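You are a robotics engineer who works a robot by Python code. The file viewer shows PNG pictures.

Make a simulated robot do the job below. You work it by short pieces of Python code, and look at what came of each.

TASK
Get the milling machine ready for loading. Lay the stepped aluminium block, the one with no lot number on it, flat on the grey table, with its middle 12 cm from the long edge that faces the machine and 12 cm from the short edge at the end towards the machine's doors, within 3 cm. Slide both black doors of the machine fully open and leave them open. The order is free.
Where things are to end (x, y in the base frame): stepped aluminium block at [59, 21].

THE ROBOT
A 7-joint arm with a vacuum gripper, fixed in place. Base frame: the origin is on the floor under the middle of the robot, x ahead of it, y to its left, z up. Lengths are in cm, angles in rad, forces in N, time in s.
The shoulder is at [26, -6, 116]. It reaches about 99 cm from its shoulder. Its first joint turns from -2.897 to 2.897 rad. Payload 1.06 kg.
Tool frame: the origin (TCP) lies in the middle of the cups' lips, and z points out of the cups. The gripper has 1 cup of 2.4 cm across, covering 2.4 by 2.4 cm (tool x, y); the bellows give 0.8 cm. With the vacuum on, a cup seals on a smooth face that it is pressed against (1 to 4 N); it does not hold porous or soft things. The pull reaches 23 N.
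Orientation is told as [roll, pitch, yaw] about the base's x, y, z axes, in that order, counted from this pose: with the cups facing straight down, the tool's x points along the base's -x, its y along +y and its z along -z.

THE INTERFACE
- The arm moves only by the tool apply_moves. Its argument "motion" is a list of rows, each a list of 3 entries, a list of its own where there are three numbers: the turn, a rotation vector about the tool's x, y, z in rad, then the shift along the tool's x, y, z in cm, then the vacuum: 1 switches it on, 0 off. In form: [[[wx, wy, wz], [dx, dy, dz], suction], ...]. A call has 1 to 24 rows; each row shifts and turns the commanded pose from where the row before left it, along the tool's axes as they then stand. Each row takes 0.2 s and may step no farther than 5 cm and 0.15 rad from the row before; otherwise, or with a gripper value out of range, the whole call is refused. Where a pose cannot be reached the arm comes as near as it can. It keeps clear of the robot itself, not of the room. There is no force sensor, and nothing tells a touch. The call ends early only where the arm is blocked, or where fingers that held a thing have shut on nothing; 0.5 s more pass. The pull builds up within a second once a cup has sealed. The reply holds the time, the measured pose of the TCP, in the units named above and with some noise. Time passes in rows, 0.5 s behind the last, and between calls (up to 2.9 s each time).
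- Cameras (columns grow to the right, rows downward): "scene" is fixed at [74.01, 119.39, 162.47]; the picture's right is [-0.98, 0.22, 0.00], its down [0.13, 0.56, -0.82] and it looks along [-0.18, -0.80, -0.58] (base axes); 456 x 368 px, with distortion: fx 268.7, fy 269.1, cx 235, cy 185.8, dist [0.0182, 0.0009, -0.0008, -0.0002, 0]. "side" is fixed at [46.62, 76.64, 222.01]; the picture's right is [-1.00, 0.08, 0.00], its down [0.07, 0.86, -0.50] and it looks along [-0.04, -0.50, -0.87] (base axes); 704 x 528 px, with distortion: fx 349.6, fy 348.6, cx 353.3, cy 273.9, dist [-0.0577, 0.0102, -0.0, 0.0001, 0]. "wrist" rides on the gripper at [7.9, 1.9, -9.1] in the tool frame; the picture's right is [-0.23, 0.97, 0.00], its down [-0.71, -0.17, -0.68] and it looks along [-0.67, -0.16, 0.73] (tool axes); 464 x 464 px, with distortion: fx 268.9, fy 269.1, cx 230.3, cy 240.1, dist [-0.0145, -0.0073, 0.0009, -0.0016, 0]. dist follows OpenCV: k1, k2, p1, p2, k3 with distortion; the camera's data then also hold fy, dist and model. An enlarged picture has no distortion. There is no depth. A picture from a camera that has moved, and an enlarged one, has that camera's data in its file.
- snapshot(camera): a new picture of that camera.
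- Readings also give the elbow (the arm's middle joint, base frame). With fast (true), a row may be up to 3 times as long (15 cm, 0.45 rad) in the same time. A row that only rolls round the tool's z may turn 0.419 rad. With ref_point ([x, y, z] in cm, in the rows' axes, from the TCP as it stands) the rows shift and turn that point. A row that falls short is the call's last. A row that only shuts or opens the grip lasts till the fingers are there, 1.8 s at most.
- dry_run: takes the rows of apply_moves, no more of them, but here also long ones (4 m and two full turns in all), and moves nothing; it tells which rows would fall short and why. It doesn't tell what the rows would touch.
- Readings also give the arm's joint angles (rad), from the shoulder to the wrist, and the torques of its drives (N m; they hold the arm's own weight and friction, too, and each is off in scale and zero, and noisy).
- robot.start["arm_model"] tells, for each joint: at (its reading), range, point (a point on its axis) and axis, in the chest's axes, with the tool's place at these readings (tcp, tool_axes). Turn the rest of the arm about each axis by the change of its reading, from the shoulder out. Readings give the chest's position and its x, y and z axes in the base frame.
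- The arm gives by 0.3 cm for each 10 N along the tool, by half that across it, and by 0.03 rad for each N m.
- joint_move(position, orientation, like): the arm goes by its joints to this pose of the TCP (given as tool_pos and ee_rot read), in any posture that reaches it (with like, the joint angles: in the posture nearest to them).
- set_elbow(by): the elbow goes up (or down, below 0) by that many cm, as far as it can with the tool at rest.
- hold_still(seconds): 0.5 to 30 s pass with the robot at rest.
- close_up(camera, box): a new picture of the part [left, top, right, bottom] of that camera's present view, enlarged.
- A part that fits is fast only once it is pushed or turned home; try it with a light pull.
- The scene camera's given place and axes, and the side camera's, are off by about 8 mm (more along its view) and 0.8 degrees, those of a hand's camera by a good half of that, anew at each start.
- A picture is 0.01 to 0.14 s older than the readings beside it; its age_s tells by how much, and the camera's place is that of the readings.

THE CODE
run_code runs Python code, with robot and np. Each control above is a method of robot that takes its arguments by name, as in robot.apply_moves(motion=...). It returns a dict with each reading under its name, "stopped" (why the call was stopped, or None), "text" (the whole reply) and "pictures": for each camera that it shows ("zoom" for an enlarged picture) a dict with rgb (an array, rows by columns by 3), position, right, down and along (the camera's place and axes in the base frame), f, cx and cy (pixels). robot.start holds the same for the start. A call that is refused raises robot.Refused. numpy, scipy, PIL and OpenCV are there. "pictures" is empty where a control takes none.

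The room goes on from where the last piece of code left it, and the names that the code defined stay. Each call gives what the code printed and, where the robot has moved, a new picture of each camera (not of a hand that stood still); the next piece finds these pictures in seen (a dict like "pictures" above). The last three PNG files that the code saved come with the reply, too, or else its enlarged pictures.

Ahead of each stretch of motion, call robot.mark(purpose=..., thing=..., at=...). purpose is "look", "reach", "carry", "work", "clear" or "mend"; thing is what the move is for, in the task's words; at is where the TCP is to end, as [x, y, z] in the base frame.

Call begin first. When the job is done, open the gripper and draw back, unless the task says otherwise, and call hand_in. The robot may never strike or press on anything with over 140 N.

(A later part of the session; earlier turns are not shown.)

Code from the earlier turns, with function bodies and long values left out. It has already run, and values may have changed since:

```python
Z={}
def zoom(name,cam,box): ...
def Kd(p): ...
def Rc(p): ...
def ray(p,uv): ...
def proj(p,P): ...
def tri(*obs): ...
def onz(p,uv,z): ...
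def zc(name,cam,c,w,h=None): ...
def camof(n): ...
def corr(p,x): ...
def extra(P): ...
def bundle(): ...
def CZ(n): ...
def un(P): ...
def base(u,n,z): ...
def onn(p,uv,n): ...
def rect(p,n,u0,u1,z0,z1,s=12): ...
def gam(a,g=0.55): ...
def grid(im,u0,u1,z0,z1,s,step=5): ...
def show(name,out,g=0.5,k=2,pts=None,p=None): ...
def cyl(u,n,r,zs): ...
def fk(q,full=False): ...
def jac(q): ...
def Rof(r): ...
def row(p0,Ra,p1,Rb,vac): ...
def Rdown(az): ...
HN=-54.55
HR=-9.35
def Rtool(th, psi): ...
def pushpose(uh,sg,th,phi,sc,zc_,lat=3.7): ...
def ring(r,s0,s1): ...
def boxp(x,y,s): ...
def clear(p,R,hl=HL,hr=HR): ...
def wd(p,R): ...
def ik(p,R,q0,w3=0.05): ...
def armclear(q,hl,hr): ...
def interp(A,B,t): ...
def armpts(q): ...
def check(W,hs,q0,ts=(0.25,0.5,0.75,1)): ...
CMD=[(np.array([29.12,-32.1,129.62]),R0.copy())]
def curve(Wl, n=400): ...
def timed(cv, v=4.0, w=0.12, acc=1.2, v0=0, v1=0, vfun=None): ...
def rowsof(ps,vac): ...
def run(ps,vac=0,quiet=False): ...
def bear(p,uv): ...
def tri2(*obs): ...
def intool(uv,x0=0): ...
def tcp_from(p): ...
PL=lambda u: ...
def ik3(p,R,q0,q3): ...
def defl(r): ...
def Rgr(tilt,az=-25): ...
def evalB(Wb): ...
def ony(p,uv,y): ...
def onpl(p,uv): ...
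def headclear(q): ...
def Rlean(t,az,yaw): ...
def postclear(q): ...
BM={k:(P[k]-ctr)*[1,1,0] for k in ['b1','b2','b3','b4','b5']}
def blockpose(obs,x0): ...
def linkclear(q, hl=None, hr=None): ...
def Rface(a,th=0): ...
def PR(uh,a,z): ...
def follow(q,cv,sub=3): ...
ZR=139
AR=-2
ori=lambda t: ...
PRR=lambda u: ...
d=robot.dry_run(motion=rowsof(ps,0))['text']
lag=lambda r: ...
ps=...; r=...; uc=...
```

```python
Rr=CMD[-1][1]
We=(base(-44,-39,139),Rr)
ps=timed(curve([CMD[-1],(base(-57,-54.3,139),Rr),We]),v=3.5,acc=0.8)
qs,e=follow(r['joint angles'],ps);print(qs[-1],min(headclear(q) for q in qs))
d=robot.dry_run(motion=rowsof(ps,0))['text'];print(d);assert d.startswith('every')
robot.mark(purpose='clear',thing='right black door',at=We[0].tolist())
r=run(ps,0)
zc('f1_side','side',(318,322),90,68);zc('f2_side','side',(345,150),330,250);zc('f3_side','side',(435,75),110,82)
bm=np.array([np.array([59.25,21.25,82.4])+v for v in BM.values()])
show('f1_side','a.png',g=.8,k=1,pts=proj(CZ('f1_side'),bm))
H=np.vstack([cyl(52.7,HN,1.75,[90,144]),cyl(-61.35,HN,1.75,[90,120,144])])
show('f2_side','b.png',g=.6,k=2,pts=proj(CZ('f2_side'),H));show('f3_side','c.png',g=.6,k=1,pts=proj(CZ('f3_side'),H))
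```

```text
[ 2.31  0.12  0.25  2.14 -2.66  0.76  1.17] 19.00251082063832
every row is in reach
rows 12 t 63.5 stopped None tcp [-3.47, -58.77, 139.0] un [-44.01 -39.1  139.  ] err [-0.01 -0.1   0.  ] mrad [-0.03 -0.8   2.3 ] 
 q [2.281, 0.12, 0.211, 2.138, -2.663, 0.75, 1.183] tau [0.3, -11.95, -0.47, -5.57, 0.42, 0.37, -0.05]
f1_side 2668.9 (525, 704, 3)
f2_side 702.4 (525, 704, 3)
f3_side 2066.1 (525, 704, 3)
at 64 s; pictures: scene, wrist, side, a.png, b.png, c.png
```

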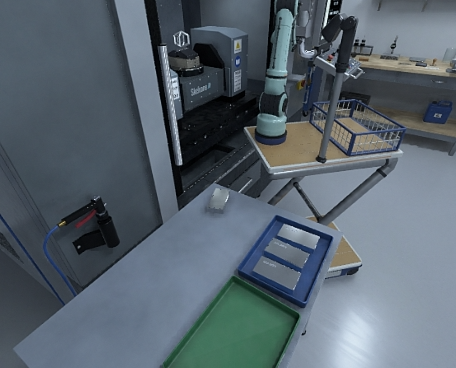

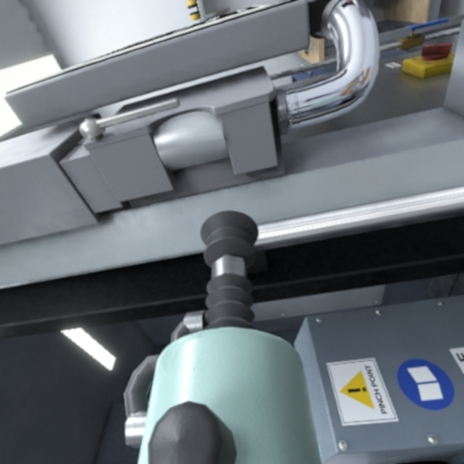

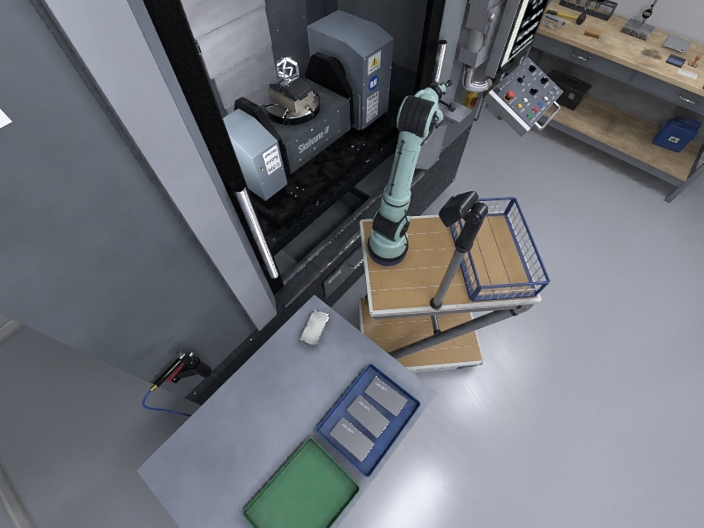

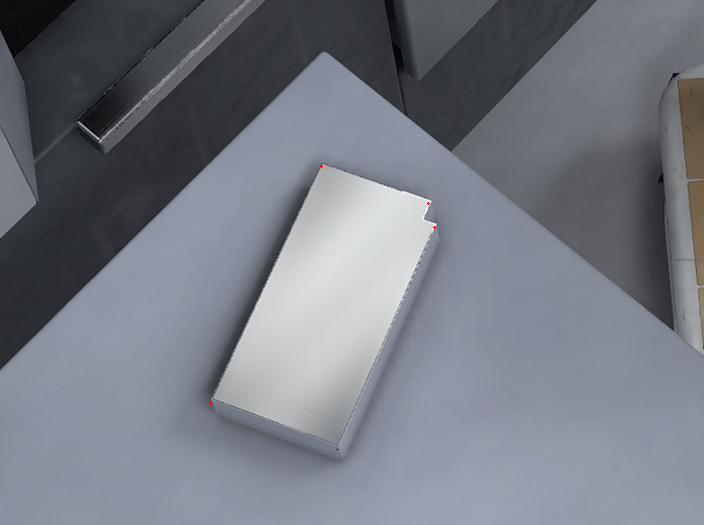

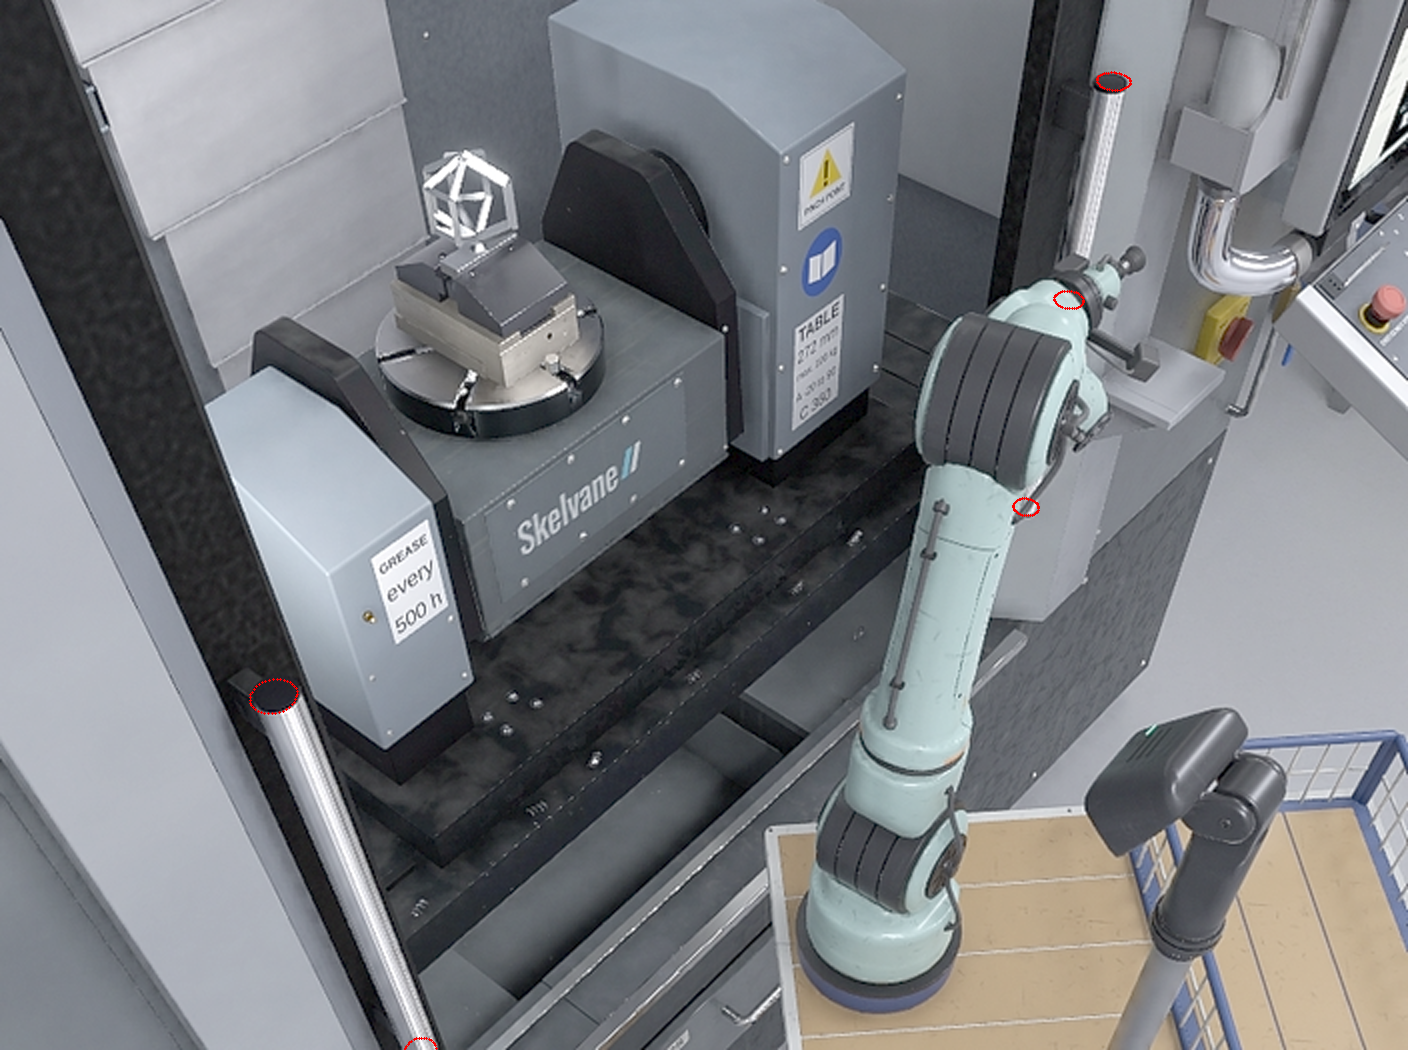

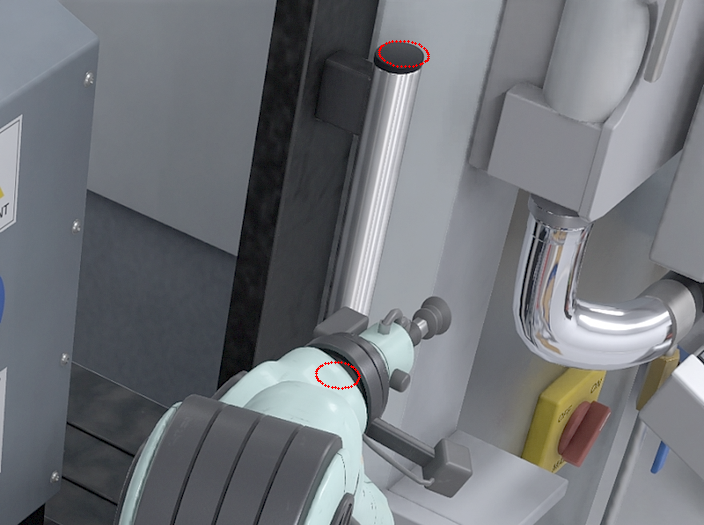

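Request:
hand_in()

```text
Handed in.
```

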